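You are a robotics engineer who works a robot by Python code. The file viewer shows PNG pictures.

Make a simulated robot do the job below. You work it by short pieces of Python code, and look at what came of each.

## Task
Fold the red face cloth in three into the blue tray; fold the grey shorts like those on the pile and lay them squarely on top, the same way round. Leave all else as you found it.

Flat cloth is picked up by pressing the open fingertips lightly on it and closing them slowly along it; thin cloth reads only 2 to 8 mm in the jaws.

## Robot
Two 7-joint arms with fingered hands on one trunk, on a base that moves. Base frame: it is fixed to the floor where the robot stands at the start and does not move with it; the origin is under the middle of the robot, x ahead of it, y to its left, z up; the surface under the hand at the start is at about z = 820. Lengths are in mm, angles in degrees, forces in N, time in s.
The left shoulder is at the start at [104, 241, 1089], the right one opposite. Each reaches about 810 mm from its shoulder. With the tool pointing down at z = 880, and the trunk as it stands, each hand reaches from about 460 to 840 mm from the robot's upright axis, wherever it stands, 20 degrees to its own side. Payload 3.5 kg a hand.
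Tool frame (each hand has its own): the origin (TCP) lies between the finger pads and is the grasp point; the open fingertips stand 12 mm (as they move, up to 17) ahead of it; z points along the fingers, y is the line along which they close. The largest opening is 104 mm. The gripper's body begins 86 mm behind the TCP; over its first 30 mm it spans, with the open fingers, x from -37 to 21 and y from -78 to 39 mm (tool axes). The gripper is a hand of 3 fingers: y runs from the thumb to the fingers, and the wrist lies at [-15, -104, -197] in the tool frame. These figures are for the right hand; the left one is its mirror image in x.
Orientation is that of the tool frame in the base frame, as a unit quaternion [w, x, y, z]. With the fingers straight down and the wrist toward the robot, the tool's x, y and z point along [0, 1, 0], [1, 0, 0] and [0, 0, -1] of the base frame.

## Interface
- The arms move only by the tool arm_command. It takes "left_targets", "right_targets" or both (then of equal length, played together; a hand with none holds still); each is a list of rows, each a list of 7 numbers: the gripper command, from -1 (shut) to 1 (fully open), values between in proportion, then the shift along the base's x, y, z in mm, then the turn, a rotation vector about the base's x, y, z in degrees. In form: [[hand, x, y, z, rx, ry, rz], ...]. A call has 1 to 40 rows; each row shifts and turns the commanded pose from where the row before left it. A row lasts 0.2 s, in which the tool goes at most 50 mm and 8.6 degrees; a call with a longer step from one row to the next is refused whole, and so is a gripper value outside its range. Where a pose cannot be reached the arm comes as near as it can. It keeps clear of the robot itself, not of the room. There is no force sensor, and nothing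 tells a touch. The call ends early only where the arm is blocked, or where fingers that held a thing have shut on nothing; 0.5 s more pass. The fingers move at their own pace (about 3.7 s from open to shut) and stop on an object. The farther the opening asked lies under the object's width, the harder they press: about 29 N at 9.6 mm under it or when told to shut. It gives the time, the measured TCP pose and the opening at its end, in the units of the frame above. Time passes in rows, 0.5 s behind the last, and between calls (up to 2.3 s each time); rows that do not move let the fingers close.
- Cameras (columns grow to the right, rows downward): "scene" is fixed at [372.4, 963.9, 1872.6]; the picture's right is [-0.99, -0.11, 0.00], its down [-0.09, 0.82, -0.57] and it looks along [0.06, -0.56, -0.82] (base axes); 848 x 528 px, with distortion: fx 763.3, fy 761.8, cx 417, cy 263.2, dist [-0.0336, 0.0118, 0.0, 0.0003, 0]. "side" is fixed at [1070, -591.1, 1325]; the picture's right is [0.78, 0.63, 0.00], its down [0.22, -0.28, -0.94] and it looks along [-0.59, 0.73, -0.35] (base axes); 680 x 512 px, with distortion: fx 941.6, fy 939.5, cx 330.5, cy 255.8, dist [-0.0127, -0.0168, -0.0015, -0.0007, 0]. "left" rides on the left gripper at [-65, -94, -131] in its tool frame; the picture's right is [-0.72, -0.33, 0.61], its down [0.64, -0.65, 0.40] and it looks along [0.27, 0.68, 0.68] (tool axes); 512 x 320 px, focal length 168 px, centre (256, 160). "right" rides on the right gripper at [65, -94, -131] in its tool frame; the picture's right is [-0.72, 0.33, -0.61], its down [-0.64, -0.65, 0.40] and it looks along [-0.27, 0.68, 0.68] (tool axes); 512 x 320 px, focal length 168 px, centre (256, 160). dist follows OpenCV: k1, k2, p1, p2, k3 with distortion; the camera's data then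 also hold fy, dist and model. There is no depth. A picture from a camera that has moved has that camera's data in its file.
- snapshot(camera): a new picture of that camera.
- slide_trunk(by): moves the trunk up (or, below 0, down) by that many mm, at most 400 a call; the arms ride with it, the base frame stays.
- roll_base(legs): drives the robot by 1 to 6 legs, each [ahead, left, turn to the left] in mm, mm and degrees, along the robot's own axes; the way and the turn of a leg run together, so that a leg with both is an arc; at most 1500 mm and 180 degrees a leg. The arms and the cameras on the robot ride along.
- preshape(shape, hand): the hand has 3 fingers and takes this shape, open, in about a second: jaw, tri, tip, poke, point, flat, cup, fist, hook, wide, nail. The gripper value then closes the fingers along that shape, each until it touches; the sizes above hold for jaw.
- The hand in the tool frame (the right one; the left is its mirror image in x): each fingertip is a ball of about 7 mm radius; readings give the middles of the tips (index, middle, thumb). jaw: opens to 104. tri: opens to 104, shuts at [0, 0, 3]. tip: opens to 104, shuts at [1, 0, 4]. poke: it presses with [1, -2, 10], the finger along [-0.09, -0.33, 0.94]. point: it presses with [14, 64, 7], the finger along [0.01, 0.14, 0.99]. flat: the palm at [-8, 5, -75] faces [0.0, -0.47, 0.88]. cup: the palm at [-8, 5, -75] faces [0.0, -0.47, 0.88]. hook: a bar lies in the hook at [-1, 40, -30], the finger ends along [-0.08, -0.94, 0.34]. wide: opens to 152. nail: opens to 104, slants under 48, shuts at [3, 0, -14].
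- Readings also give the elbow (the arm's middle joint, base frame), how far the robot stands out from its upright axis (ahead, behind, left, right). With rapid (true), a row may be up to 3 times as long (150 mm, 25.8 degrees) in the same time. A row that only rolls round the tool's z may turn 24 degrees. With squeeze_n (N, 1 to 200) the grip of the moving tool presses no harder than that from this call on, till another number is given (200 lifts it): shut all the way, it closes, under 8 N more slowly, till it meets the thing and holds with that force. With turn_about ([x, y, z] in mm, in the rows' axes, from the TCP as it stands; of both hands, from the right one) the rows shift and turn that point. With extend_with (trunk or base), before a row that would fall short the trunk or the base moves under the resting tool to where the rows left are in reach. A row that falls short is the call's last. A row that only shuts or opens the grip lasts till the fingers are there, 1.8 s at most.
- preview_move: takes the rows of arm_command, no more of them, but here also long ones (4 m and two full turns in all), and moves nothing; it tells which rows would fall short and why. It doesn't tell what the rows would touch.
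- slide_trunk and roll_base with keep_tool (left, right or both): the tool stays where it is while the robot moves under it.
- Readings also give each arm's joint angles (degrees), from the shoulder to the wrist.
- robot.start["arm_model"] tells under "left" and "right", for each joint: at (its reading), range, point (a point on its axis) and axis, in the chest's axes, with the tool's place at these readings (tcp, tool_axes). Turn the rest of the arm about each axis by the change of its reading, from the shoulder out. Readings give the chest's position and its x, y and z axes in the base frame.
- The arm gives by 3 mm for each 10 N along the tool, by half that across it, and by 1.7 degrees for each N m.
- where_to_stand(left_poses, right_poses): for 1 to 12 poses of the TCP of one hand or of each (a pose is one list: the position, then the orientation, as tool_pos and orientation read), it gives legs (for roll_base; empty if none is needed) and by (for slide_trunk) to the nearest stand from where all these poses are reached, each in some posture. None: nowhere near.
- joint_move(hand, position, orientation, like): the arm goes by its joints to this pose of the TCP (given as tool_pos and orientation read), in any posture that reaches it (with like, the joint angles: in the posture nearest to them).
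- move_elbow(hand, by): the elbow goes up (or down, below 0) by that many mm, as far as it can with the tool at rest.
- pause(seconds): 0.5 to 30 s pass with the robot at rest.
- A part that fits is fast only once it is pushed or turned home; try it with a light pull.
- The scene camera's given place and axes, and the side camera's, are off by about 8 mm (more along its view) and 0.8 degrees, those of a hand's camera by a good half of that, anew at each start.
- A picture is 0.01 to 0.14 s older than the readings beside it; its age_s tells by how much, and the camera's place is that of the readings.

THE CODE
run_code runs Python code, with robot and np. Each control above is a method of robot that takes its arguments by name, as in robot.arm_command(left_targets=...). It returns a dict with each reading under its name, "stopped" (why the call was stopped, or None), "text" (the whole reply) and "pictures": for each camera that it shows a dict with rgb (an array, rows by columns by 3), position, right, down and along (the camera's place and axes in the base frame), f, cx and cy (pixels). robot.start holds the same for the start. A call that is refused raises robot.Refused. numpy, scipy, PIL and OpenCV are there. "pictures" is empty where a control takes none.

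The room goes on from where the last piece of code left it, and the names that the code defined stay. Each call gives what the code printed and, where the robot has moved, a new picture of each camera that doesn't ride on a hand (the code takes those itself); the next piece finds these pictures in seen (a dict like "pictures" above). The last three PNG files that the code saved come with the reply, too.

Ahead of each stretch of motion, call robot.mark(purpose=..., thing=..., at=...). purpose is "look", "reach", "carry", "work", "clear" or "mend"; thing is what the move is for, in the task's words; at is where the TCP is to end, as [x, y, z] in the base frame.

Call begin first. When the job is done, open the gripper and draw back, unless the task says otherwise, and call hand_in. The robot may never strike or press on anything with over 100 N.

Request:
begin()

```text
The code runs in /workdir/runs/start0.
time: 0.0
left_tool_pos: [329.8, 452.1, 1032.4]
left_orientation: [0.001, 0.707, 0.707, 0.001]
left_gripper_width: 103.8
left_shape: jaw
left_fingertips: [[-5.3, 58.0, 3.6], [10.6, 59.0, 4.3], [0.5, -58.8, 1.9]]
left_joint angles: [-38.1, 67.6, 97.7, 131.2, 95.5, -97.1, 19.0]
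left_elbow: [32.0, 530.0, 1037.0]
right_tool_pos: [552.3, 43.3, 1043.7]
right_orientation: [-0.001, 0.707, 0.707, 0.001]
right_gripper_width: 103.5
right_shape: jaw
right_fingertips: [[6.6, 58.2, 2.3], [-11.0, 58.3, 3.6], [0.1, -58.6, 1.6]]
right_joint angles: [118.6, 5.0, -79.2, 86.5, 67.5, -96.8, 78.1]
right_elbow: [395.0, -238.0, 1173.0]
trunk travel left (down, up): [-188.0, 566.0]
robot x, y, heading: [0.3, -0.6, -0.1]
stands out: [630.0, 240.0, 590.0, 300.0]
chest position: [84.4, 0.0, 1094.0]
chest axes: [[0.9721, 0.0, -0.2344], [0.0, 1.0, 0.0], [0.2344, 0.0, 0.9721]]
at 0 s; pictures: scene, side
```

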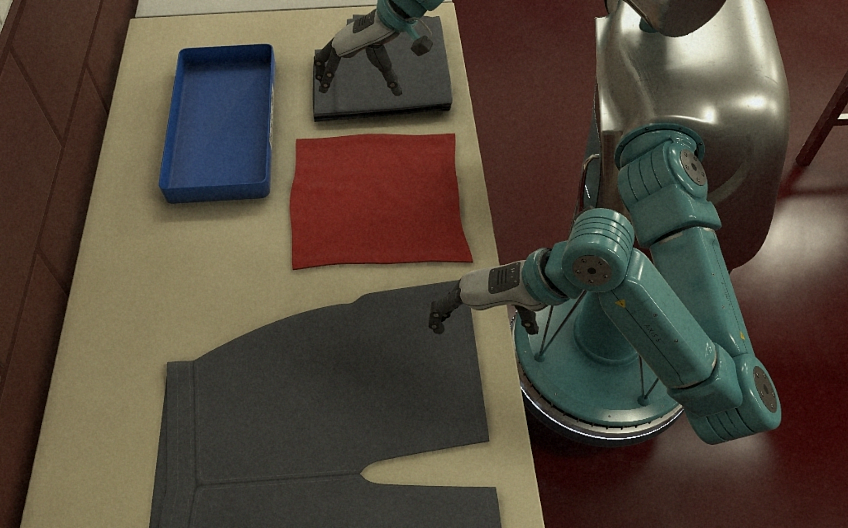

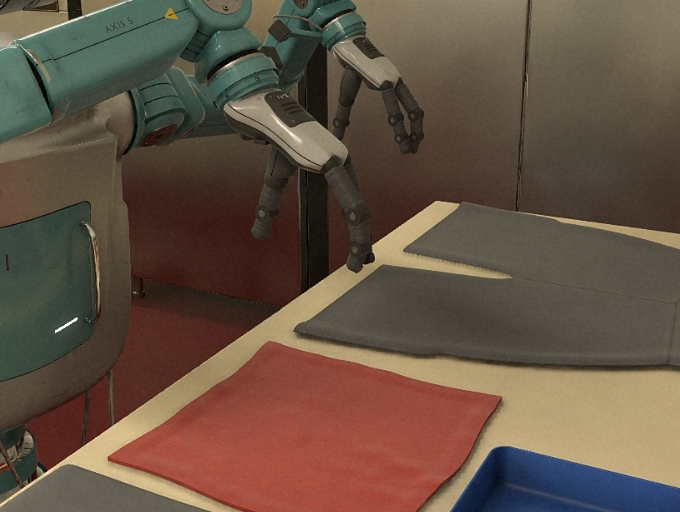

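```python
import numpy as np, cv2
from PIL import Image
s=robot.start
print(s.keys())
for k,v in s['pictures'].items():
    print(k,{a:(b if a!='rgb' else b.shape) for a,b in v.items()})
print(s['arm_model'])
P={}
for c in ['scene','side','left','right']:
    r=robot.snapshot(camera=c)
    print(c, r.keys())
    p=r['pictures'][c]
    P[c]=p
    print({a:(b if a!='rgb' else b.shape) for a,b in p.items()})
Image.fromarray(P['left']['rgb']).resize((1024,640),Image.LANCZOS).save('l.png')
Image.fromarray(P['right']['rgb']).resize((1024,640),Image.LANCZOS).save('r.png')
Image.fromarray(P['scene']['rgb'][0:200,270:500]).resize((1150,1000),Image.LANCZOS).save('s.png')
```

```text
dict_keys(['stopped', 'text', 'time', 'left_tool_pos', 'left_orientation', 'left_gripper_width', 'left_shape', 'left_fingertips', 'left_joint angles', 'left_elbow', 'right_tool_pos', 'right_orientation', 'right_gripper_width', 'right_shape', 'right_fingertips', 'right_joint angles', 'right_elbow', 'trunk travel left (down, up)', 'robot x, y, heading', 'stands out', 'chest position', 'chest axes', 'pictures', 'arm_model'])
scene {'position': array([ 372.4,  963.9, 1872.6]), 'right': array([-0.9939, -0.11  ,  0.    ]), 'down': array([-0.0906,  0.8182, -0.5677]), 'along': array([ 0.0624, -0.5642, -0.8232]), 'f': 763.3, 'cx': 417.0, 'cy': 263.2, 'fy': 761.8, 'dist': array([-0.0336,  0.0118,  0.    ,  0.0003,  0.    ]), 'model': 'radial', 'age_s': 0.055, 'rgb': (528, 848, 3)}
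right {'position': array([ 459. ,  108.2, 1174.4]), 'right': array([ 0.3265, -0.7203,  0.6121]), 'down': array([-0.6518, -0.6405, -0.406 ]), 'along': array([ 0.6845, -0.2664, -0.6786]), 'f': 168.1, 'cx': 256.0, 'cy': 160.0, 'age_s': 0.031, 'rgb': (320, 512, 3)}
left {'position': array([ 235.1,  388. , 1162.9]), 'right': array([-0.3254, -0.7184, -0.6148]), 'down': array([-0.6516,  0.6415, -0.4048]), 'along': array([ 0.6852,  0.2689, -0.6769]), 'f': 168.1, 'cx': 256.0, 'cy': 160.0, 'age_s': 0.013, 'rgb': (320, 512, 3)}
side {'position': array([1070. , -591.1, 1325. ]), 'right': array([0.7796, 0.6262, 0.    ]), 'down': array([ 0.2217, -0.276 , -0.9352]), 'along': array([-0.5857,  0.7291, -0.354 ]), 'f': 941.6, 'cx': 330.5, 'cy': 255.8, 'fy': 939.5, 'dist': array([-0.0127, -0.0168, -0.0015, -0.0007,  0.    ]), 'model': 'radial', 'age_s': 0.091, 'rgb': (512, 680, 3)}
{'left': {'at': [-38.06, 67.56, 97.71, 131.15, 95.54, -97.05, 18.98], 'range': [[-66.0, 170.0], [-23.0, 147.0], [-147.0, 147.0], [2.0, 144.0], [-164.0, 164.0], [-115.0, 115.0], [-172.0, 172.0]], 'point': [[20.0, 173.5, 0.0], [20.0, 240.5, 0.0], [-1.3, 324.1, -27.2], [-37.8, 530.2, -67.5], [10.4, 528.5, 12.7], [105.1, 467.3, 164.7], [147.6, 467.2, 129.8]], 'axis': [[0.0, -1.0, 0.0], [0.7874, 0.0, -0.6164], [0.2353, -0.9243, 0.3005], [0.8567, 0.0512, -0.5132], [-0.5004, 0.3234, -0.8031], [-0.207, -0.9454, -0.2517], [-0.7729, 0.0002, 0.6346]], 'slides': [False, False, False, False, False, False, False], 'tcp': [253.1, 452.1, -2.4], 'tool_axes': [[0.0007, 1.0, 0.0004], [0.9719, -0.0008, 0.2354], [0.2354, 0.0003, -0.9719]]}, 'right': {'at': [118.59, 4.96, -79.2, 86.55, 67.49, -96.77, 78.14], 'range': [[-66.0, 170.0], [-23.0, 147.0], [-147.0, 147.0], [2.0, 144.0], [-164.0, 164.0], [-115.0, 115.0], [-172.0, 172.0]], 'point':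 [[20.0, -173.5, 0.0], [20.0, -240.5, 0.0], [99.2, -248.3, 43.1], [283.4, -238.5, 149.7], [311.9, -156.1, 183.8], [319.0, 27.8, 228.0], [361.5, 27.9, 193.1]], 'axis': [[0.0, -1.0, 0.0], [0.4785, 0.0, -0.8781], [0.8748, -0.0865, 0.4767], [-0.4843, -0.1867, 0.8548], [0.0377, 0.9716, 0.2336], [0.6222, -0.2057, 0.7554], [0.7721, 0.0016, -0.6355]], 'slides': [False, False, False, False, False, False, False], 'tcp': [466.7, 43.3, 60.7], 'tool_axes': [[-0.0012, 1.0, 0.0011], [0.9722, 0.0009, 0.2342], [0.2342, 0.0014, -0.9722]]}}
scene dict_keys(['stopped', 'text', 'taken', 'pictures'])
{'position': array([ 372.4,  963.9, 1872.6]), 'right': array([-0.9939, -0.11  ,  0.    ]), 'down': array([-0.0906,  0.8182, -0.5677]), 'along': array([ 0.0624, -0.5642, -0.8232]), 'f': 763.3, 'cx': 417.0, 'cy': 263.2, 'fy': 761.8, 'dist': array([-0.0336,  0.0118,  0.    ,  0.0003,  0.    ]), 'model': 'radial', 'age_s': 0.055, 'rgb': (528, 848, 3)}
side dict_keys(['stopped', 'text', 'taken', 'pictures'])
{'position': array([1070. , -591.1, 1325. ]), 'right': array([0.7796, 0.6262, 0.    ]), 'down': array([ 0.2217, -0.276 , -0.9352]), 'along': array([-0.5857,  0.7291, -0.354 ]), 'f': 941.6, 'cx': 330.5, 'cy': 255.8, 'fy': 939.5, 'dist': array([-0.0127, -0.0168, -0.0015, -0.0007,  0.    ]), 'model': 'radial', 'age_s': 0.091, 'rgb': (512, 680, 3)}
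left dict_keys(['stopped', 'text', 'taken', 'pictures'])
{'position': array([ 235.1,  388. , 1162.9]), 'right': array([-0.3254, -0.7184, -0.6148]), 'down': array([-0.6516,  0.6415, -0.4048]), 'along': array([ 0.6852,  0.2689, -0.6769]), 'f': 168.1, 'cx': 256.0, 'cy': 160.0, 'age_s': 0.013, 'rgb': (320, 512, 3)}
right dict_keys(['stopped', 'text', 'taken', 'pictures'])
{'position': array([ 459. ,  108.2, 1174.4]), 'right': array([ 0.3265, -0.7203,  0.6121]), 'down': array([-0.6518, -0.6405, -0.406 ]), 'along': array([ 0.6845, -0.2664, -0.6786]), 'f': 168.1, 'cx': 256.0, 'cy': 160.0, 'age_s': 0.031, 'rgb': (320, 512, 3)}
at 0 s; pictures: l.png, r.png, s.png
```

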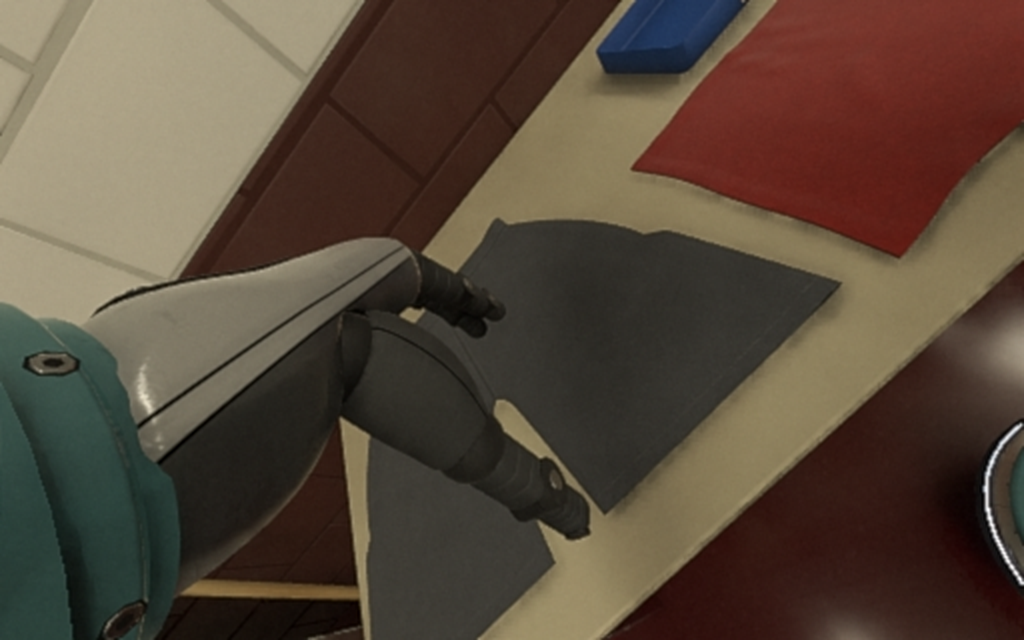

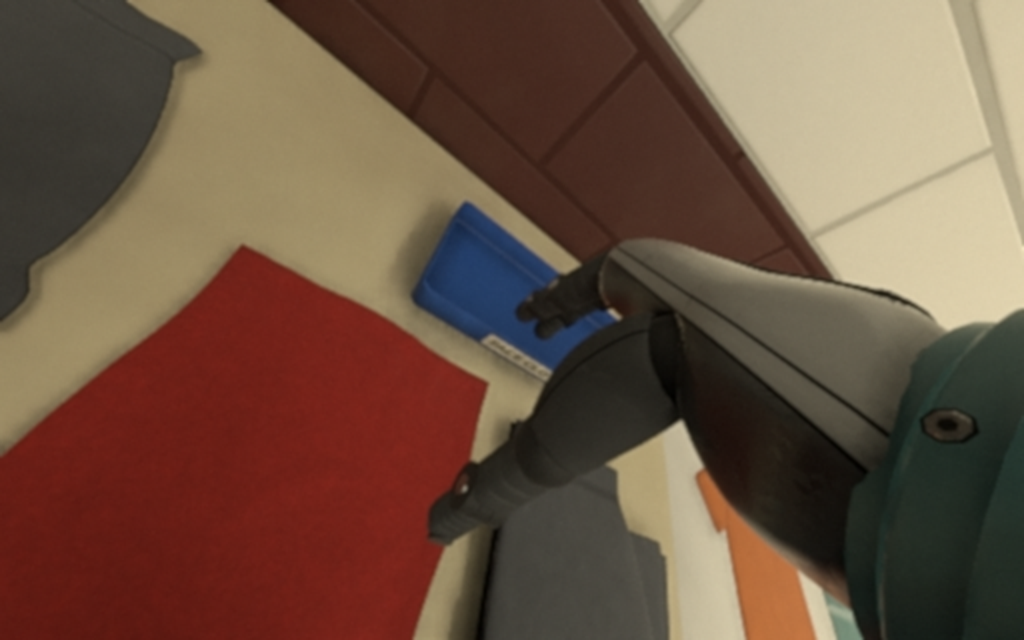

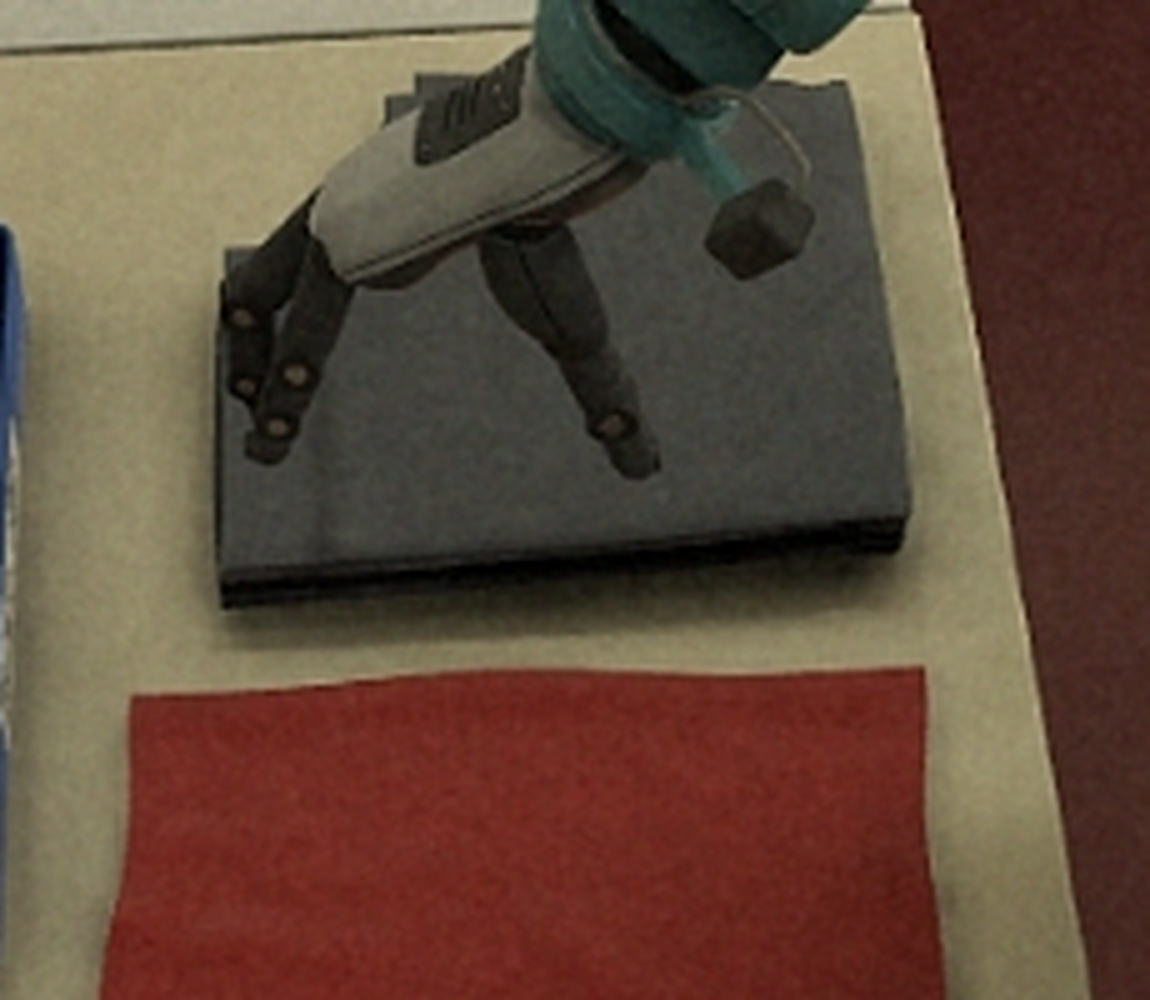

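```python
def camK(p):
    K=np.array([[p['f'],0,p['cx']],[0,p.get('fy',p['f']),p['cy']],[0,0,1.]])
    d=np.array(p.get('dist',np.zeros(5)),float)
    R=np.array([p['right'],p['down'],p['along']],float)
    return K,d,R,np.array(p['position'],float)
def proj(p,X):
    K,d,R,C=camK(p)
    X=np.asarray(X,float); sh=X.shape[:-1]
    Y=(X.reshape(-1,3)-C)@R.T
    x=Y[:,0]/Y[:,2]; y=Y[:,1]/Y[:,2]
    r2=x*x+y*y
    k=1+d[0]*r2+d[1]*r2**2+d[4]*r2**3
    xd=x*k+2*d[2]*x*y+d[3]*(r2+2*x*x); yd=y*k+d[2]*(r2+2*y*y)+2*d[3]*x*y
    u=np.stack([K[0,0]*xd+K[0,2],K[1,1]*yd+K[1,2]],-1)
    u[Y[:,2]<=1]=-1e4
    if np.any(d!=0): u[r2>1.5]=-1e4
    return u.reshape(sh+(2,))
def ray(p,uv):
    K,d,R,C=camK(p)
    n=cv2.undistortPoints(np.array(uv,float).reshape(-1,1,2),K,d).reshape(-1,2)
    D=np.c_[n,np.ones(len(n))]@R
    return C,D/np.linalg.norm(D,axis=1,keepdims=True)
def hit(p,uv,z=820):
    C,D=ray(p,uv)
    t=(z-C[2])/D[:,2]
    return C+D*t[:,None]
def tri(obs):
    A=np.zeros((3,3));b=np.zeros(3);L=[]
    for p,uv in obs:
        C,D=ray(p,[uv]);D=D[0];M=np.eye(3)-np.outer(D,D);A+=M;b+=M@C;L.append((C,M))
    X=np.linalg.solve(A,b)
    return X,[round(float(np.linalg.norm(M@(X-C))),1) for C,M in L]
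def ortho(p,x0,x1,y0,y1,z=820,s=1.0,grid=50,gain=1.0):
    # picture: up = +x, left = +y
    xs=np.arange(x1,x0,-1/s); ys=np.arange(y1,y0,-1/s)
    X,Y=np.meshgrid(xs,ys,indexing='ij')
    u=proj(p,np.stack([X,Y,np.full_like(X,z)],-1)).astype(np.float32)
    im=cv2.remap(p['rgb'],u[...,0],u[...,1],cv2.INTER_CUBIC)
    im=np.clip(im.astype(float)*gain,0,255).astype(np.uint8).copy()
    if grid:
        ov=im.copy()
        for x in range(int(np.ceil(x0/grid)*grid),int(x1)+1,grid):
            r=int(round((x1-x)*s)); cv2.line(ov,(0,r),(im.shape[1],r),(255,255,255),1)
        for y in range(int(np.ceil(y0/grid)*grid),int(y1)+1,grid):
            c=int(round((y1-y)*s)); cv2.line(ov,(c,0),(c,im.shape[0]),(255,255,255),1)
        im=cv2.addWeighted(ov,0.2,im,0.8,0)
        for x in range(int(np.ceil(x0/grid)*grid),int(x1)+1,grid):
            r=int(round((x1-x)*s)); cv2.putText(im,str(x),(2,r-2),0,0.38,(0,255,255),1)
        for y in range(int(np.ceil(y0/grid)*grid),int(y1)+1,grid):
            c=int(round((y1-y)*s)); cv2.putText(im,str(y),(c+1,12),0,0.38,(255,255,0),1)
    return im
def save(im,n): Image.fromarray(im).save(n)
def crop(p,u0,u1,v0,v1,k=4,gain=1.0):
    im=cv2.resize(p['rgb'][v0:v1,u0:u1],None,fx=k,fy=k,interpolation=cv2.INTER_CUBIC)
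    return np.clip(im*float(gain),0,255).astype(np.uint8)
P0=dict(P)
save(ortho(P['scene'],200,1000,-500,1100,s=0.9,gain=1.5),'a.png')
save(ortho(P['side'],200,1000,-500,1100,s=0.9,gain=1.3),'b.png')
save(np.vstack([ortho(P['left'],200,1000,-500,1100,s=0.7,gain=1.5,grid=100),ortho(P['right'],200,1000,-500,1100,s=0.7,gain=1.5,grid=100)]),'c.png')
```

```text
at 0 s; pictures: a.png, b.png, c.png
```

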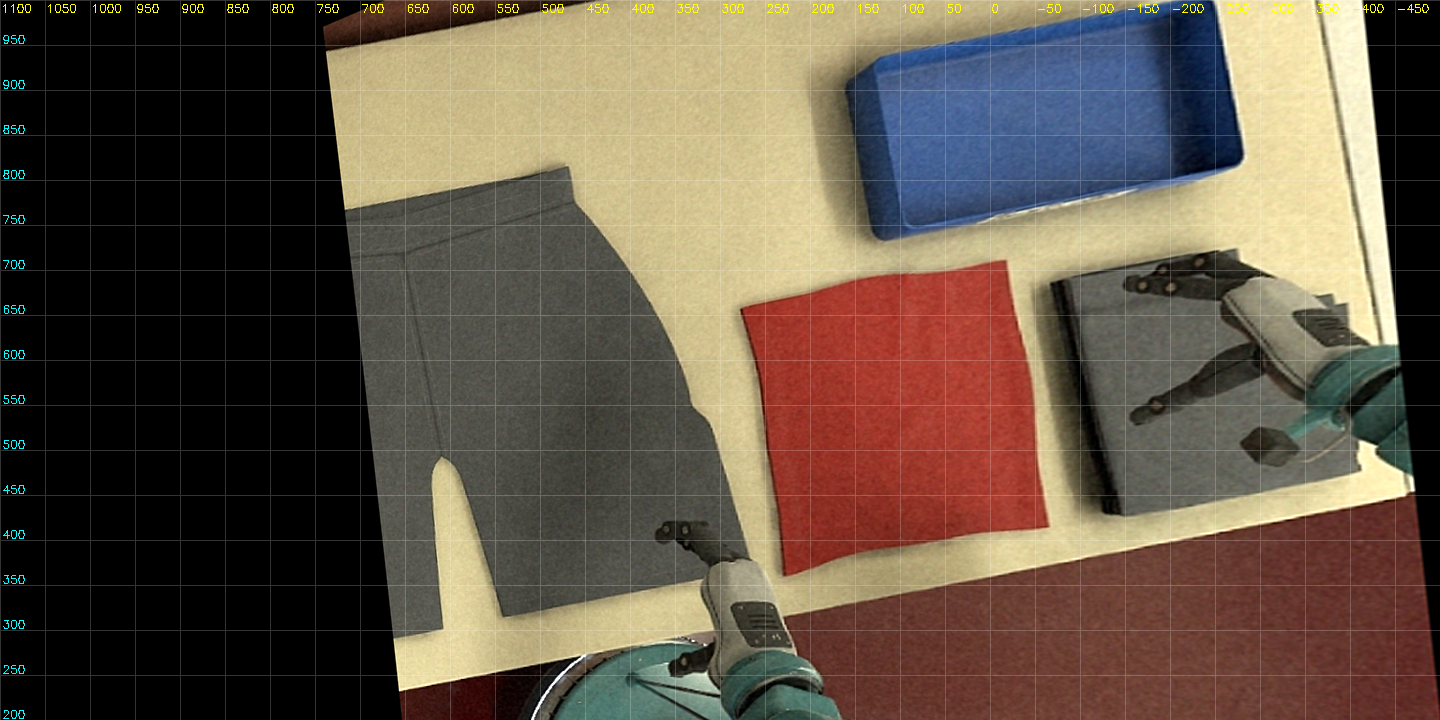

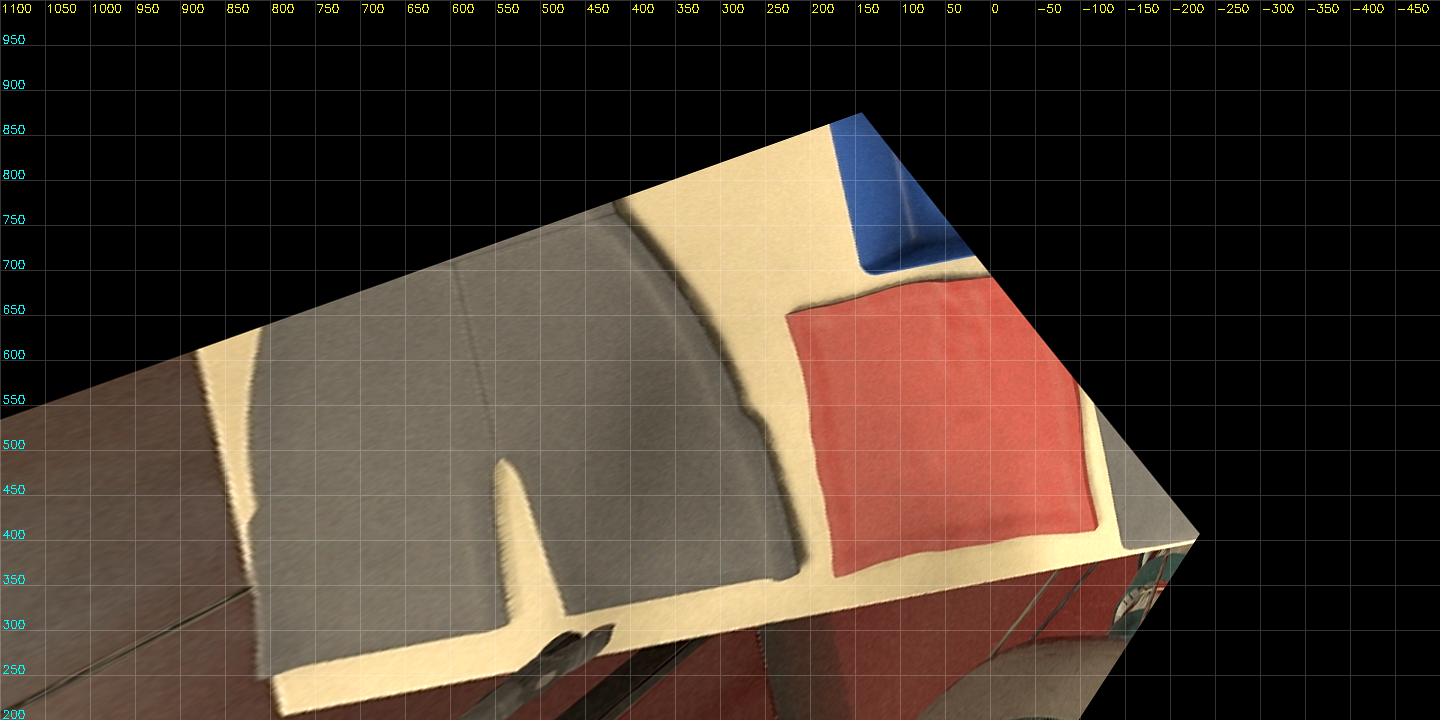

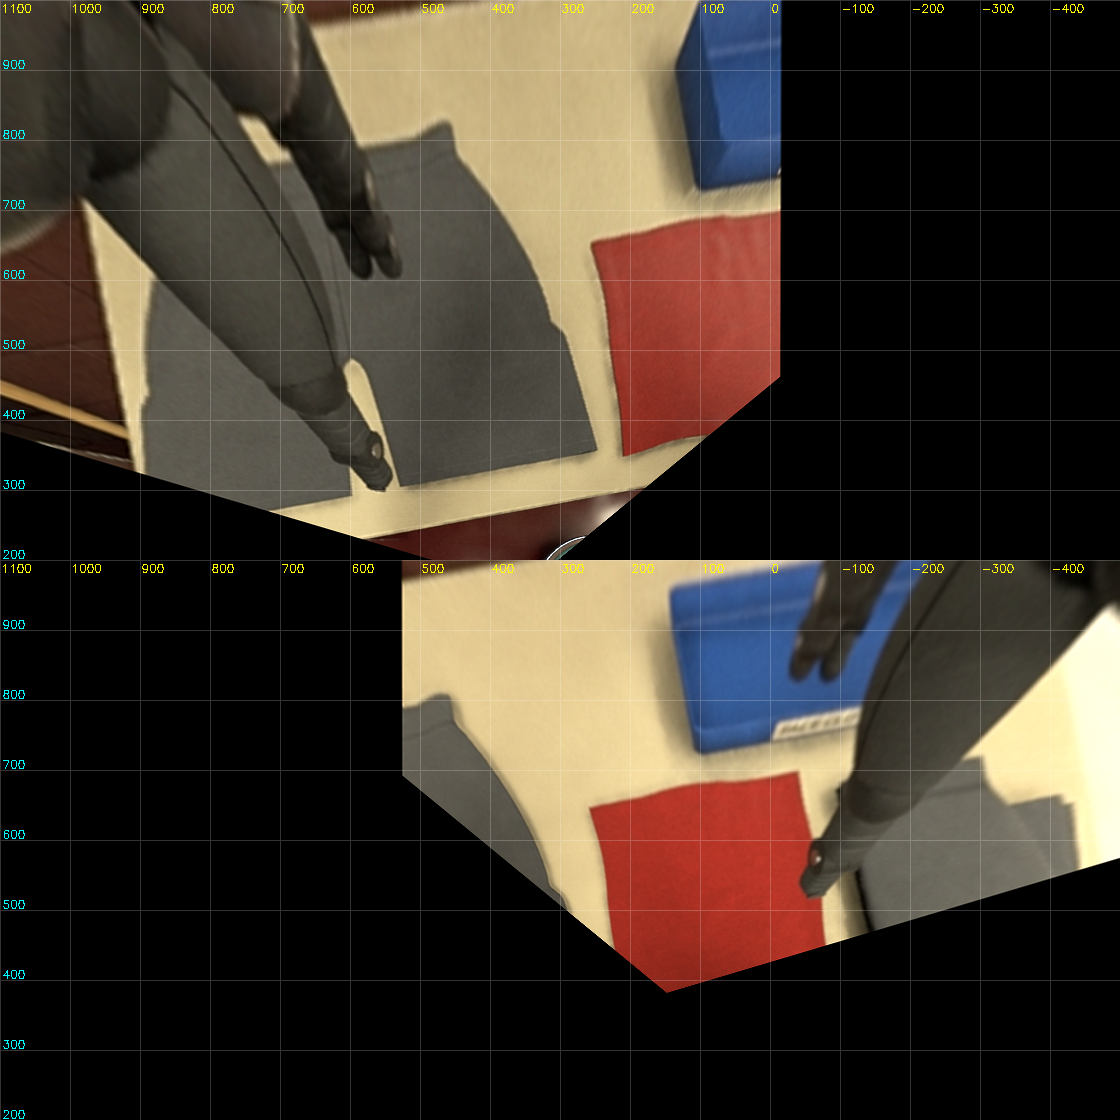

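```python
def avg(c,n=6):
    ims=[];
    for i in range(n):
        p=robot.snapshot(camera=c)['pictures'][c]; ims.append(p['rgb'].astype(float))
    p=dict(p); p['rgb']=np.clip(np.mean(ims,0)+0.5,0,255).astype(np.uint8); 
    return p
for c in P0: P0[c]=avg(c)
def tiles(items,h=16,k=8,gain=1.6,ncol=5):
    T=[]
    for p,(u,v),lab in items:
        u0=int(round(u));v0=int(round(v))
        pad=cv2.copyMakeBorder(p['rgb'],h,h,h,h,cv2.BORDER_CONSTANT)
        t=pad[v0:v0+2*h+1,u0:u0+2*h+1]
        t=cv2.resize(t,None,fx=k,fy=k,interpolation=cv2.INTER_CUBIC)
        t=np.clip(t*float(gain),0,255).astype(np.uint8).copy()
        cx=int(round((u-u0+h+0.5)*k));cy=int(round((v-v0+h+0.5)*k))
        cv2.drawMarker(t,(cx,cy),(0,255,0),cv2.MARKER_CROSS,10,1)
        cv2.putText(t,f"{lab} {u:.1f},{v:.1f}",(2,12),0,0.42,(0,255,255),1)
        cv2.rectangle(t,(0,0),(t.shape[1]-1,t.shape[0]-1),(255,255,255),1)
        T.append(t)
    while len(T)%ncol: T.append(np.zeros_like(T[0]))
    return np.vstack([np.hstack(T[i:i+ncol]) for i in range(0,len(T),ncol)])
obs={
 'rFL':{'scene':(292,268.5),'side':(501.5,396.5),'left':(316,84.5),'right':(121.5,122)},
 'rNL':{'scene':(472,261.5),'side':(269,341),'left':(449.5,128.5)},
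 'rNR':{'scene':(454.5,133.2),'side':(107.5,458.5)},
 'rFR':{'scene':(296,138.8),'right':(243.5,191)},
 'hemRi':{'scene':(489,441),'side':(383,264.5),'left':(302,256)},
 'hemLi':{'scene':(497,487),'side':(404,250),'left':(277,281)},
 'hemRo':{'side':(295,329),'left':(420,141.5)},
 'crotch':{'scene':(360,473),'side':(513,277.5),'left':(248.5,199)},
 'wR':{'scene':(167,362),'left':(248.5,109),'right':(101,26)},
}
items=[(P0[c],uv,n+c[:2]) for n,o in obs.items() for c,uv in o.items()]
save(tiles(items),'a.png')
print(np.abs(P0['scene']['rgb'].astype(int)-P['scene']['rgb']).mean())
for n,o in obs.items(): print(n,tri([(P0[c],uv) for c,uv in o.items()]))
```

```text
2.261377036878216
rFL (array([651.9398875 , 258.08294363, 809.7231839 ]), [14.0, 15.5, 7.3, 3.8])
rNL (array([351.62410647, 202.02474449, 800.48363952]), [14.0, 14.9, 3.4])
rNR (array([405.48580706, -97.86459004, 799.27928772]), [13.9, 13.9])
rFR (array([724.48905321, -54.47583579, 780.52786085]), [0.7, 0.7])
hemRi (array([302.90069793, 527.06129851, 800.00108453]), [12.0, 21.4, 10.8])
hemLi (array([289.23629539, 598.06084276, 802.57097213]), [9.7, 18.5, 10.8])
hemRo (array([354.97187564, 238.94527797, 810.17087575]), [7.9, 7.9])
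crotch (array([486.16501696, 596.90742763, 806.16935451]), [11.0, 19.0, 10.3])
wR (array([816.75310383, 462.81648903, 816.15314051]), [4.4, 7.3, 4.6])
at 0 s; pictures: a.png
```

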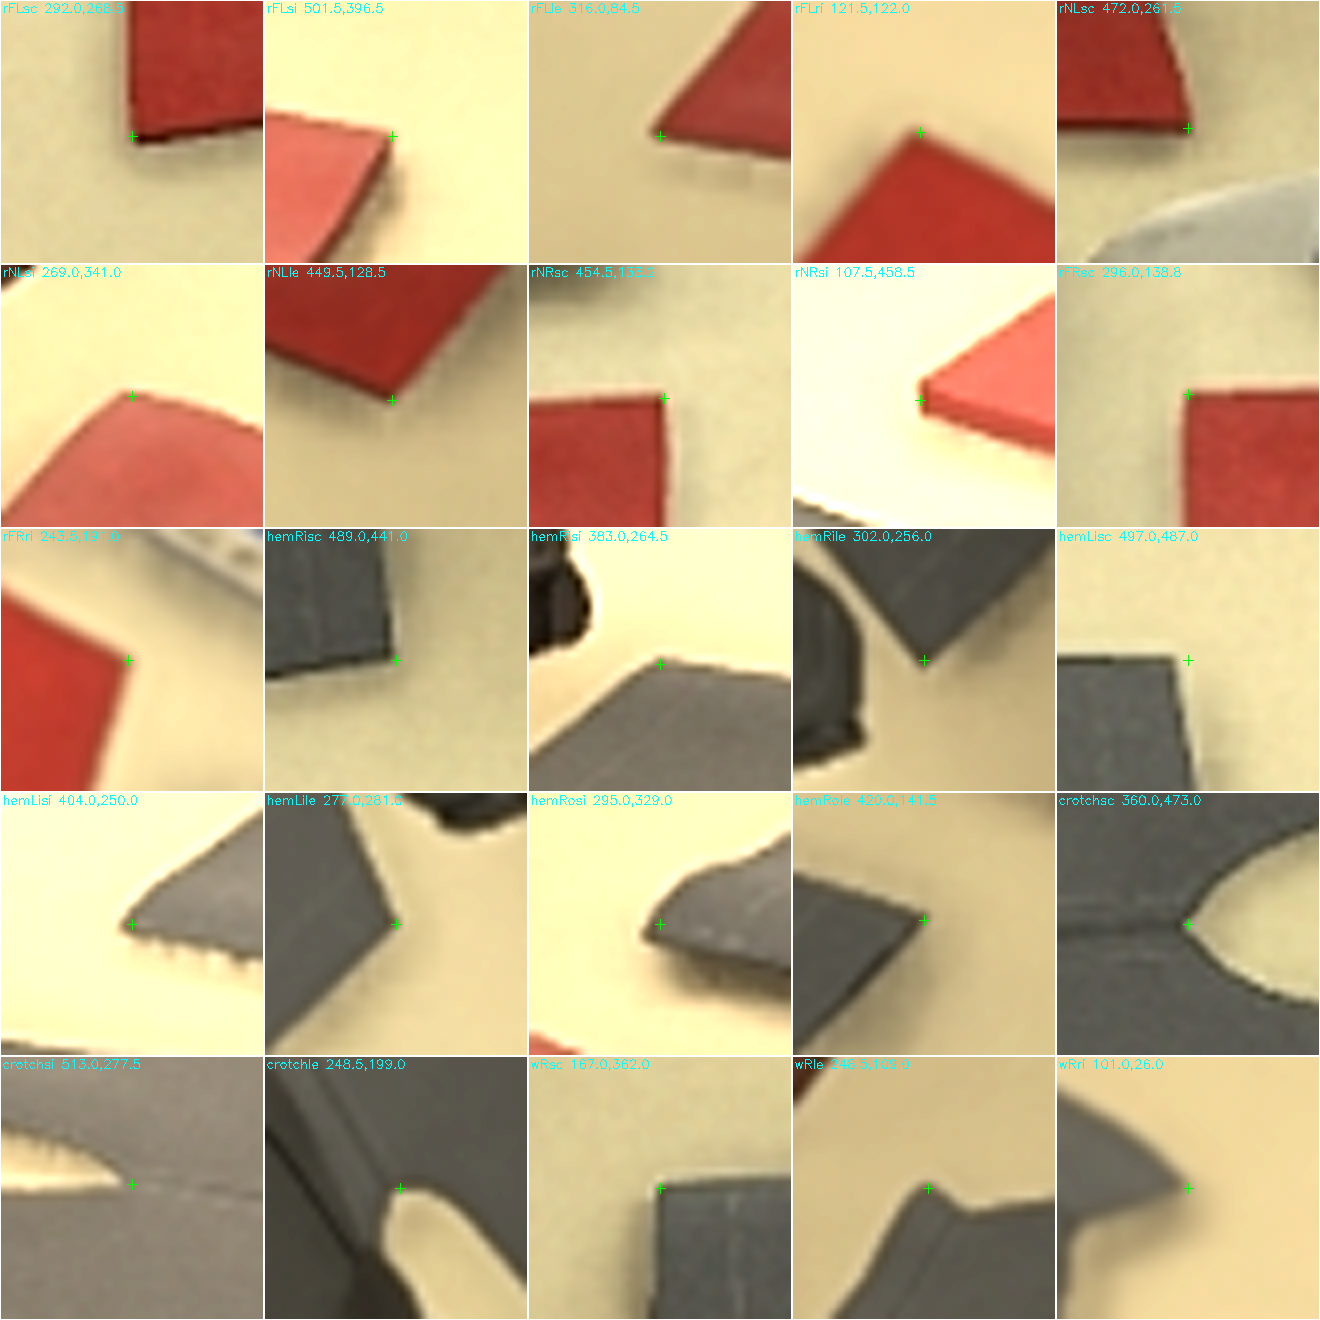

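```python
from scipy.spatial.transform import Rotation as Rot
def q2R(q): return Rot.from_quat([q[1],q[2],q[3],q[0]]).as_matrix()
def tips(st,h):
    return np.array(st[h+'_tool_pos'])+np.array(st[h+'_fingertips'])@q2R(st[h+'_orientation']).T
ST=robot.start
items=[]
for c in ['scene','side','left','right']:
    for h in ['left','right']:
        for i,X in enumerate(tips(ST,h)):
            uv=proj(P0[c],X)
            H,W=P0[c]['rgb'].shape[:2]
            if 0<uv[0]<W and 0<uv[1]<H: items.append((P0[c],tuple(uv),c[:2]+h[0]+str(i)))
save(tiles(items,h=24,k=5,gain=2.2),'a.png')
print([(l,np.round(uv,1)) for p,uv,l in items])
```

```text
[('scl0', array([449.1, 305.2])), ('scl1', array([447.3, 315.9])), ('scl2', array([539.8, 317. ])), ('scr0', array([331.7,  77.1])), ('scr1', array([333.6,  70.3])), ('scr2', array([404.9,  79.4])), ('sil0', array([418.7, 135.9])), ('sil1', array([425.8, 134.4])), ('sil2', array([352.1, 122.1])), ('sir0', array([379.1, 240.5])), ('sir1', array([367.3, 247.3])), ('sir2', array([276.1, 215.8])), ('lel0', array([248.4, 154. ])), ('lel1', array([239.8, 161.8])), ('lel2', array([285.9, 251.5])), ('rir0', array([264.1, 154. ])), ('rir1', array([273.1, 163.4])), ('rir2', array([226.5, 253.3]))]
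at 0 s; pictures: a.png
```

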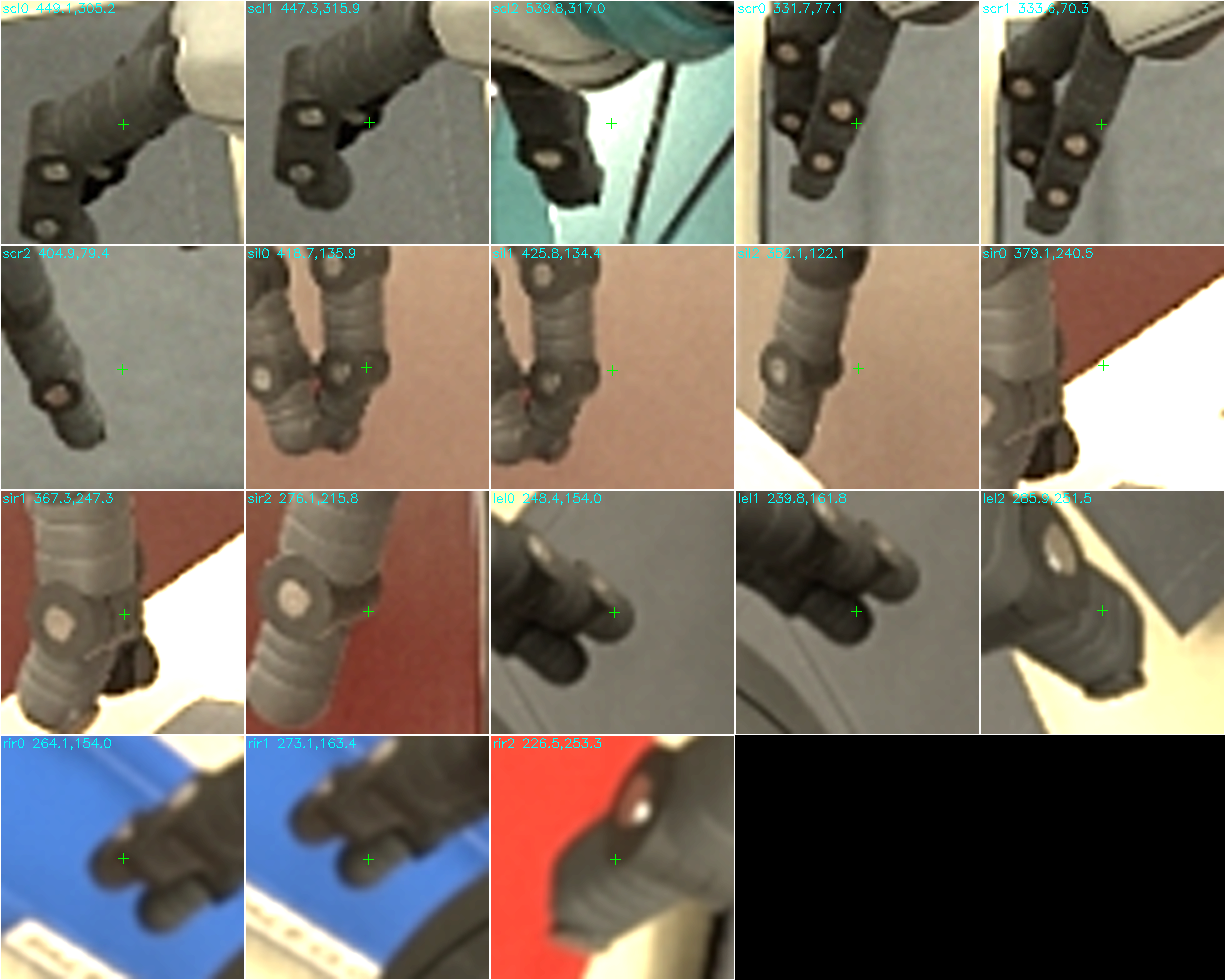

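```python
from scipy.optimize import least_squares
def corr(p,c,par):
    # par: rotation vector (deg) and shift (mm), in the camera's own axes
    R=np.array([p['right'],p['down'],p['along']],float)
    U,_,Vt=np.linalg.svd(R);R=U@Vt
    R2=Rot.from_rotvec(np.radians(par[:3])).as_matrix()@R
    q=dict(p);q['right'],q['down'],q['along']=R2;q['position']=np.array(p['position'])+R.T@par[3:6]
    return q
obs={
 'rFL':{'scene':(291.7,268.3),'side':(501.0,396.3),'left':(315.2,84.2),'right':(121.5,121.8)},
 'rNL':{'scene':(472.2,260.8),'side':(268.3,340.7),'left':(449.5,127.8)},
 'rNR':{'scene':(454.3,133.0),'side':(107.8,456.2)},
 'rFR':{'scene':(295.7,138.7),'right':(243.8,190.8)},
 'hemRi':{'scene':(488.7,440.6),'side':(382.7,264.0),'left':(302,256.7)},
 'hemLi':{'scene':(495,486.7),'side':(402.8,250),'left':(277,281.2)},
 'hemRo':{'side':(293.2,330),'left':(420.6,140.8)},
 'crotch':{'scene':(359.7,473),'side':(512,277.7),'left':(247.3,199)},
 'wR':{'scene':(166.8,361.8),'left':(247.8,108.3),'right':(101,26)},
}
TL=tips(ST,'left');TR=tips(ST,'right')
anch=[(P0['scene'],'scene',TL[1],(438.7,328.5)),(P0['scene'],'scene',TL[2],(532.8,329.4)),(P0['scene'],'scene',TR[0],(322.9,88.1)),(P0['scene'],'scene',TR[2],(396.7,90.6)),
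(P0['side'],'side',TL[0],(404.5,148.5)),(P0['side'],'side',TL[1],(412.6,148.4)),(P0['side'],'side',TR[1],(354.1,263.9)),(P0['side'],'side',TR[2],(260.5,231.6)),
(P0['left'],'left',TL[0],(247.6,154.6)),(P0['left'],'left',TL[1],(238.2,163.6)),(P0['right'],'right',TR[0],(262.1,155.6)),(P0['right'],'right',TR[1],(271.7,164.4))]
cams=['scene','side','left','right']
tracks={n:[(P0[c],c,uv) for c,uv in o.items()] for n,o in obs.items()}
flat={n:0 for n in obs}
def BA(tracks,anch,flat,verbose=True):
    names=list(tracks)
    X0=np.array([tri([(p,uv) for p,c,uv in tracks[n]])[0] for n in names])
    def res(v):
        par={c:v[6*i:6*i+6] for i,c in enumerate(cams)};X=v[25:].reshape(-1,3);r=[]
        for c in cams:
            k=1 if c in('scene','side') else 0.55
            r+=list(par[c][:3]/(0.6*k))+list(par[c][3:]/(np.array([5,5,9])*k))
        for n,x in zip(names,X):
            for p,c,uv in tracks[n]: r+=list((proj(corr(p,c,par[c]),x)-uv)/0.7)
            if n in flat: r.append((x[2]-v[24]-flat[n])/2.0)
        for p,c,x,uv in anch: r+=list((proj(corr(p,c,par[c]),x)-uv)/1.5)
        return np.array(r)
    v0=np.r_[np.zeros(24),820,X0.ravel()]
    o=least_squares(res,v0,loss='soft_l1')
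    v=o.x;cov=np.linalg.inv(o.jac.T@o.jac)
    par={c:v[6*i:6*i+6] for i,c in enumerate(cams)}
    XX=dict(zip(names,v[25:].reshape(-1,3)))
    if verbose:
        print('cost',o.cost,'z',v[24],'+-',cov[24,24]**.5)
        for c in cams: print(c,np.round(par[c],2))
        for n in names: print(n,np.round(XX[n],1),[np.round(proj(corr(p,c,par[c]),XX[n])-uv,1).tolist() for p,c,uv in tracks[n]])
        for p,c,x,uv in anch: print(c,np.round(proj(corr(p,c,par[c]),x)-uv,1))
    return par,XX,v[24]
PAR,XX,zc=BA(tracks,anch,flat)
```

```text
cost 11.60199328321887 z 825.8149933502407 +- 1.6889840502561195
scene [-0.44 -0.56 -0.06  0.75 -8.03  2.36]
side [-0.78 -0.74 -0.35  1.61 -2.79  9.  ]
left [ 0.01 -0.29  0.22  0.27 -1.48  1.44]
right [-0.05 -0.15 -0.07  1.46 -1.38 -0.19]
rFL [647.6 256.3 825.8] [[0.2, -0.1], [-0.1, 0.2], [-0.5, -0.3], [-0.1, -0.1]]
rNL [349.  208.9 825.5] [[-0.0, 0.4], [0.1, -0.1], [0.2, -0.3]]
rNR [401.7 -87.8 825.4] [[-0.0, -0.0], [-0.0, -0.0]]
rFR [699.4 -38.7 825.9] [[0.0, 0.1], [0.2, -0.0]]
hemRi [304.7 523.2 824.7] [[0.3, -0.5], [1.3, -0.0], [0.1, 0.3]]
hemLi [292.8 591.5 825.5] [[0.1, 0.1], [-0.3, -0.0], [-0.3, -0.3]]
hemRo [356.2 247.6 827.8] [[-0.3, 0.2], [-0.3, 0.1]]
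crotch [484.7 591.7 824.7] [[-0.6, -0.0], [-0.2, -0.4], [0.3, 0.4]]
wR [804.1 451.6 828.1] [[-0.1, 0.2], [0.8, 0.3], [0.1, 0.0]]
scene [ 0.6 -0.3]
scene [-0.9 -0.3]
scene [ 0.5 -0.3]
scene [ 0.  -0.4]
side [0.6 1.4]
side [-0.4 -0.1]
side [-0.4 -0.8]
side [ 1.1 -0. ]
left [-0.3  0.4]
left [ 0.4 -0.8]
right [ 0.3 -0.3]
right [-0.2  0.2]
at 0 s; pictures: none, as the robot has not moved
```

```python
def C(p,c): return corr(p,c,PAR[c])
Q0={c:C(P0[c],c) for c in cams}
save(ortho(Q0['scene'],200,1000,-500,1000,z=825,s=1.0,gain=1.6),'a.png')
save(ortho(Q0['side'],150,900,-300,1000,z=825,s=1.0,gain=1.3),'b.png')
save(np.hstack([crop(P0['scene'],300,470,0,135,k=5,gain=2.4)[:640], crop(P0['right'],220,360,192,320,k=5,gain=2.2)]),'c.png')
```

```text
at 0 s; pictures: a.png, b.png, c.png
```

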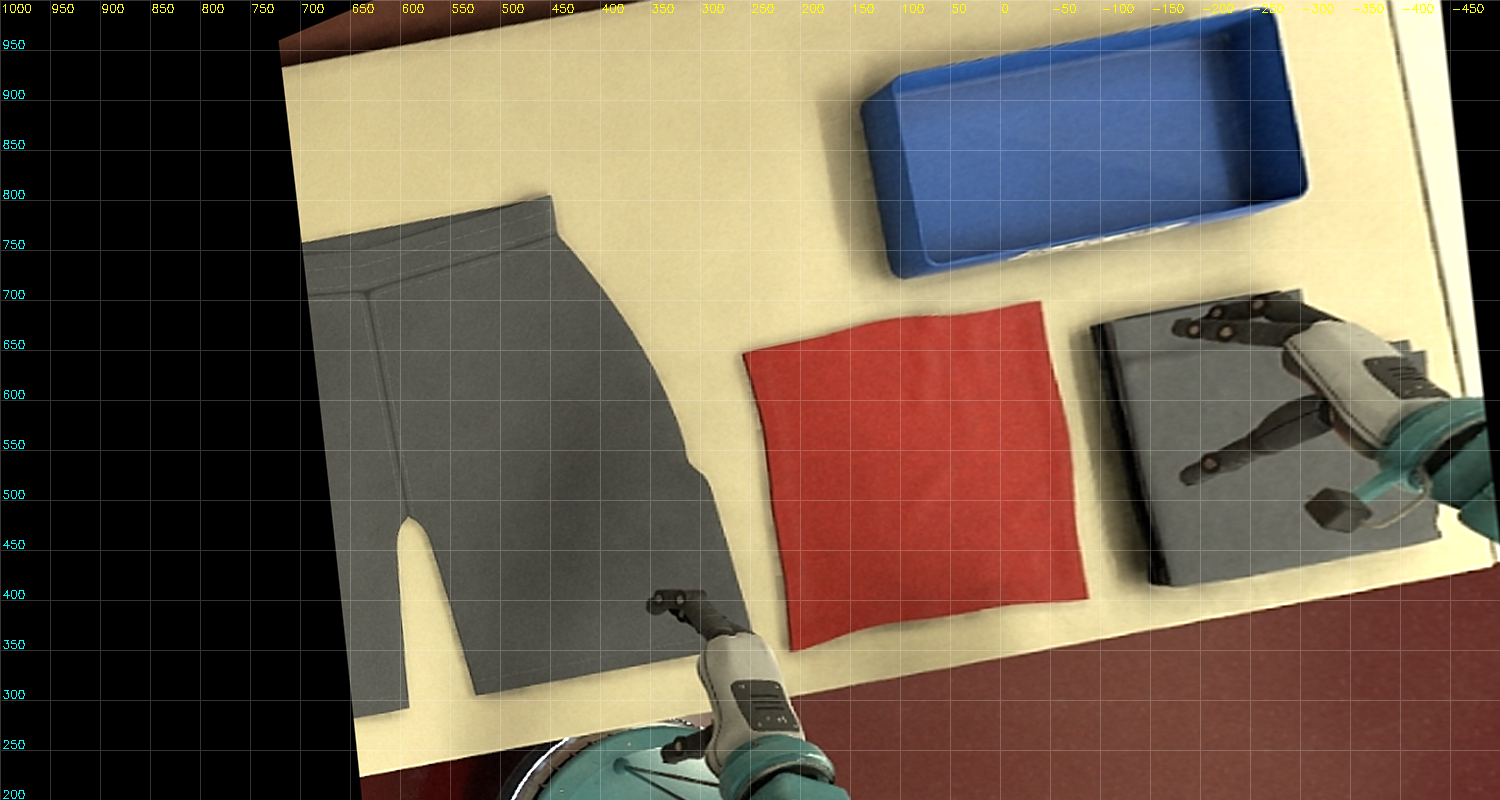

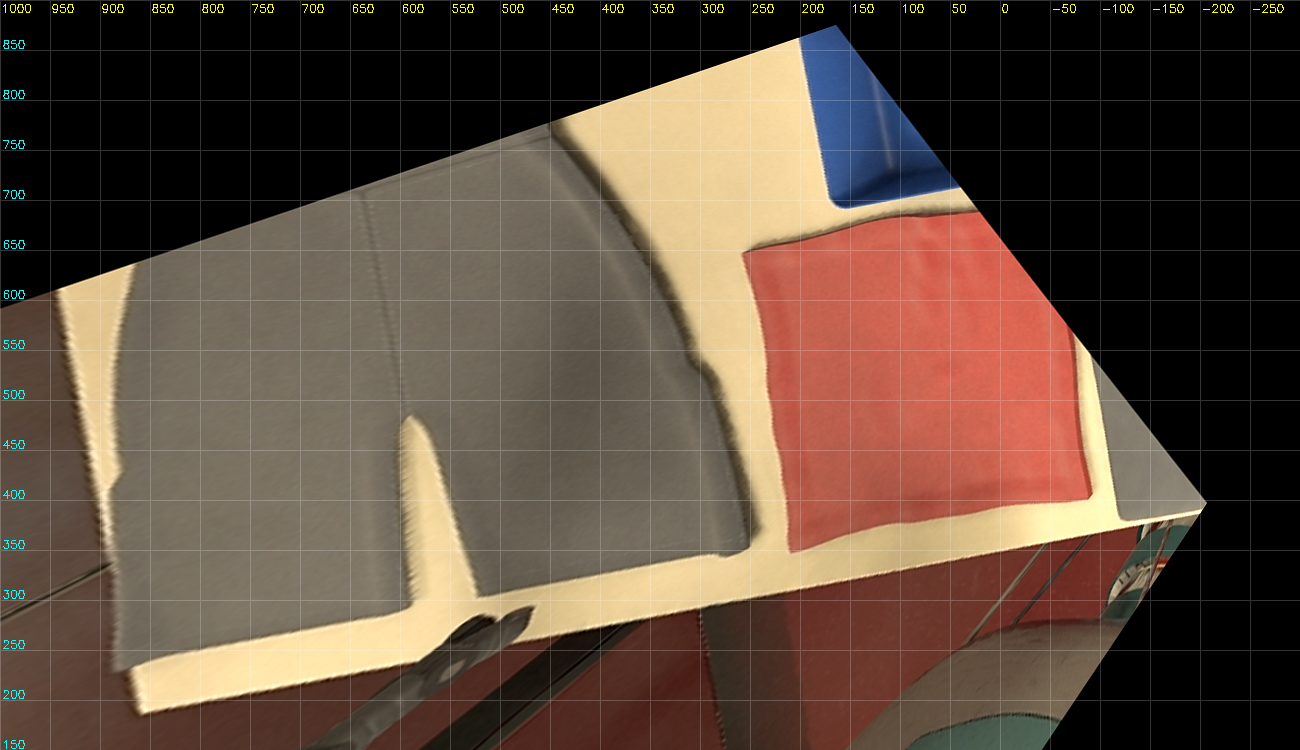

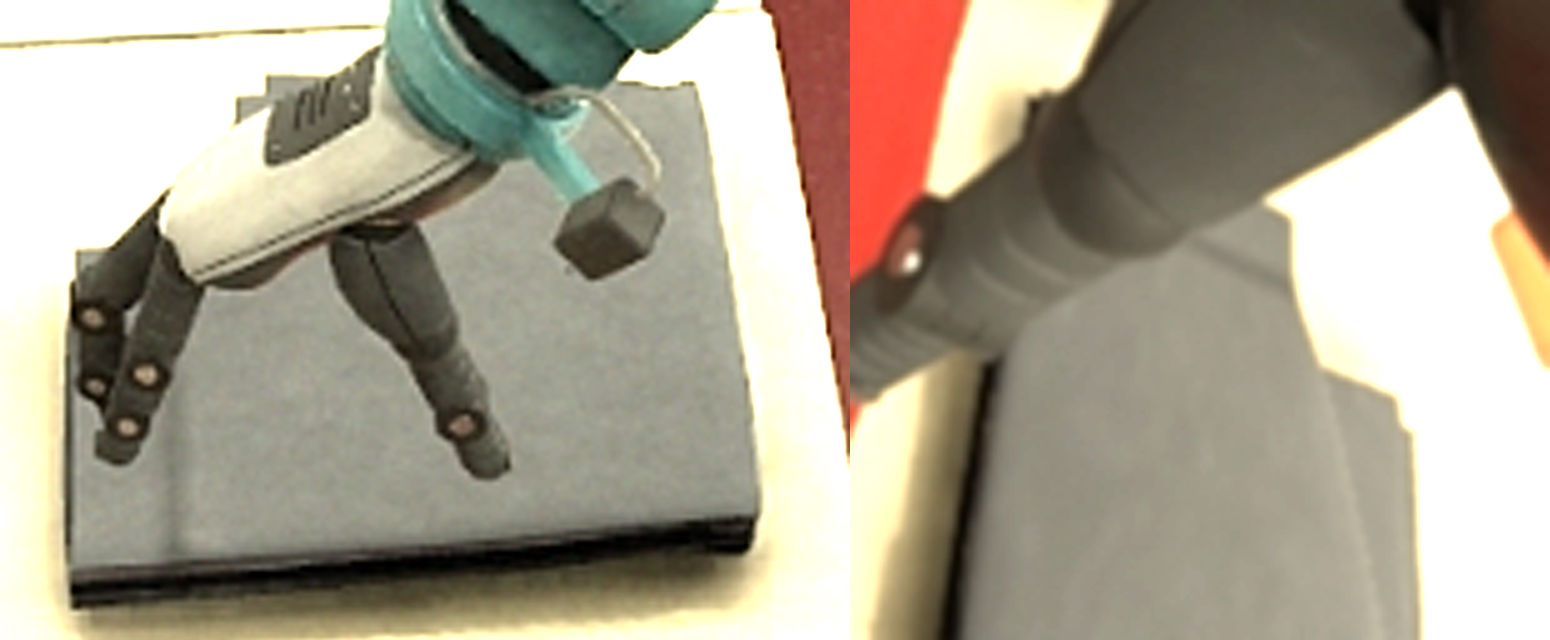

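```python
import time
e=hit(Q0['scene'],[(454,3),(543.5,527)],820); print(e)
d=e[1]-e[0]; TH=np.degrees(np.arctan2(-d[0],d[1])); print(TH)
RT=Rot.from_euler('z',TH,degrees=True).as_matrix()
def T2B(p): return np.asarray(p,float)@RT.T
def B2T(p): return np.asarray(p,float)@RT
def inT(p):
    q=dict(p)
    for k in('position','right','down','along'): q[k]=B2T(p[k])
    return q
def CT(p,c): return inT(C(p,c))
T0={c:CT(P0[c],c) for c in cams}
print(B2T(e))
for n in XX: print(n,np.round(B2T(XX[n]),1))
save(ortho(T0['scene'],300,1000,-600,700,z=825,s=1.15,gain=1.6),'a.png')
save(np.hstack([ortho(T0['scene'],340,720,-580,-180,z=850,s=1.9,gain=2.0),ortho(T0['right'],340,720,-580,-180,z=850,s=1.9,gain=1.8)]),'b.png')
save(ortho(T0['left'],300,1000,100,900,z=825,s=1.15,gain=1.8),'c.png')
```

```text
[[ 432.86901526 -496.80191524  820.        ]
 [ 223.94630692  638.80664426  820.        ]]
10.424380262303448
[[ 335.83415205 -566.92428919  820.        ]
 [ 335.83415205  587.74254521  820.        ]]
rFL [683.3 134.9 825.8]
rNL [381.  142.3 825.5]
rNR [ 379.2 -159.   825.4]
rFR [ 680.9 -164.6  825.9]
hemRi [394.4 459.5 824.7]
hemLi [395.  528.8 825.5]
hemRo [395.2 179.1 827.8]
crotch [583.8 494.2 824.7]
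wR [872.5 298.7 828.1]
at 0 s; pictures: a.png, b.png, c.png
```

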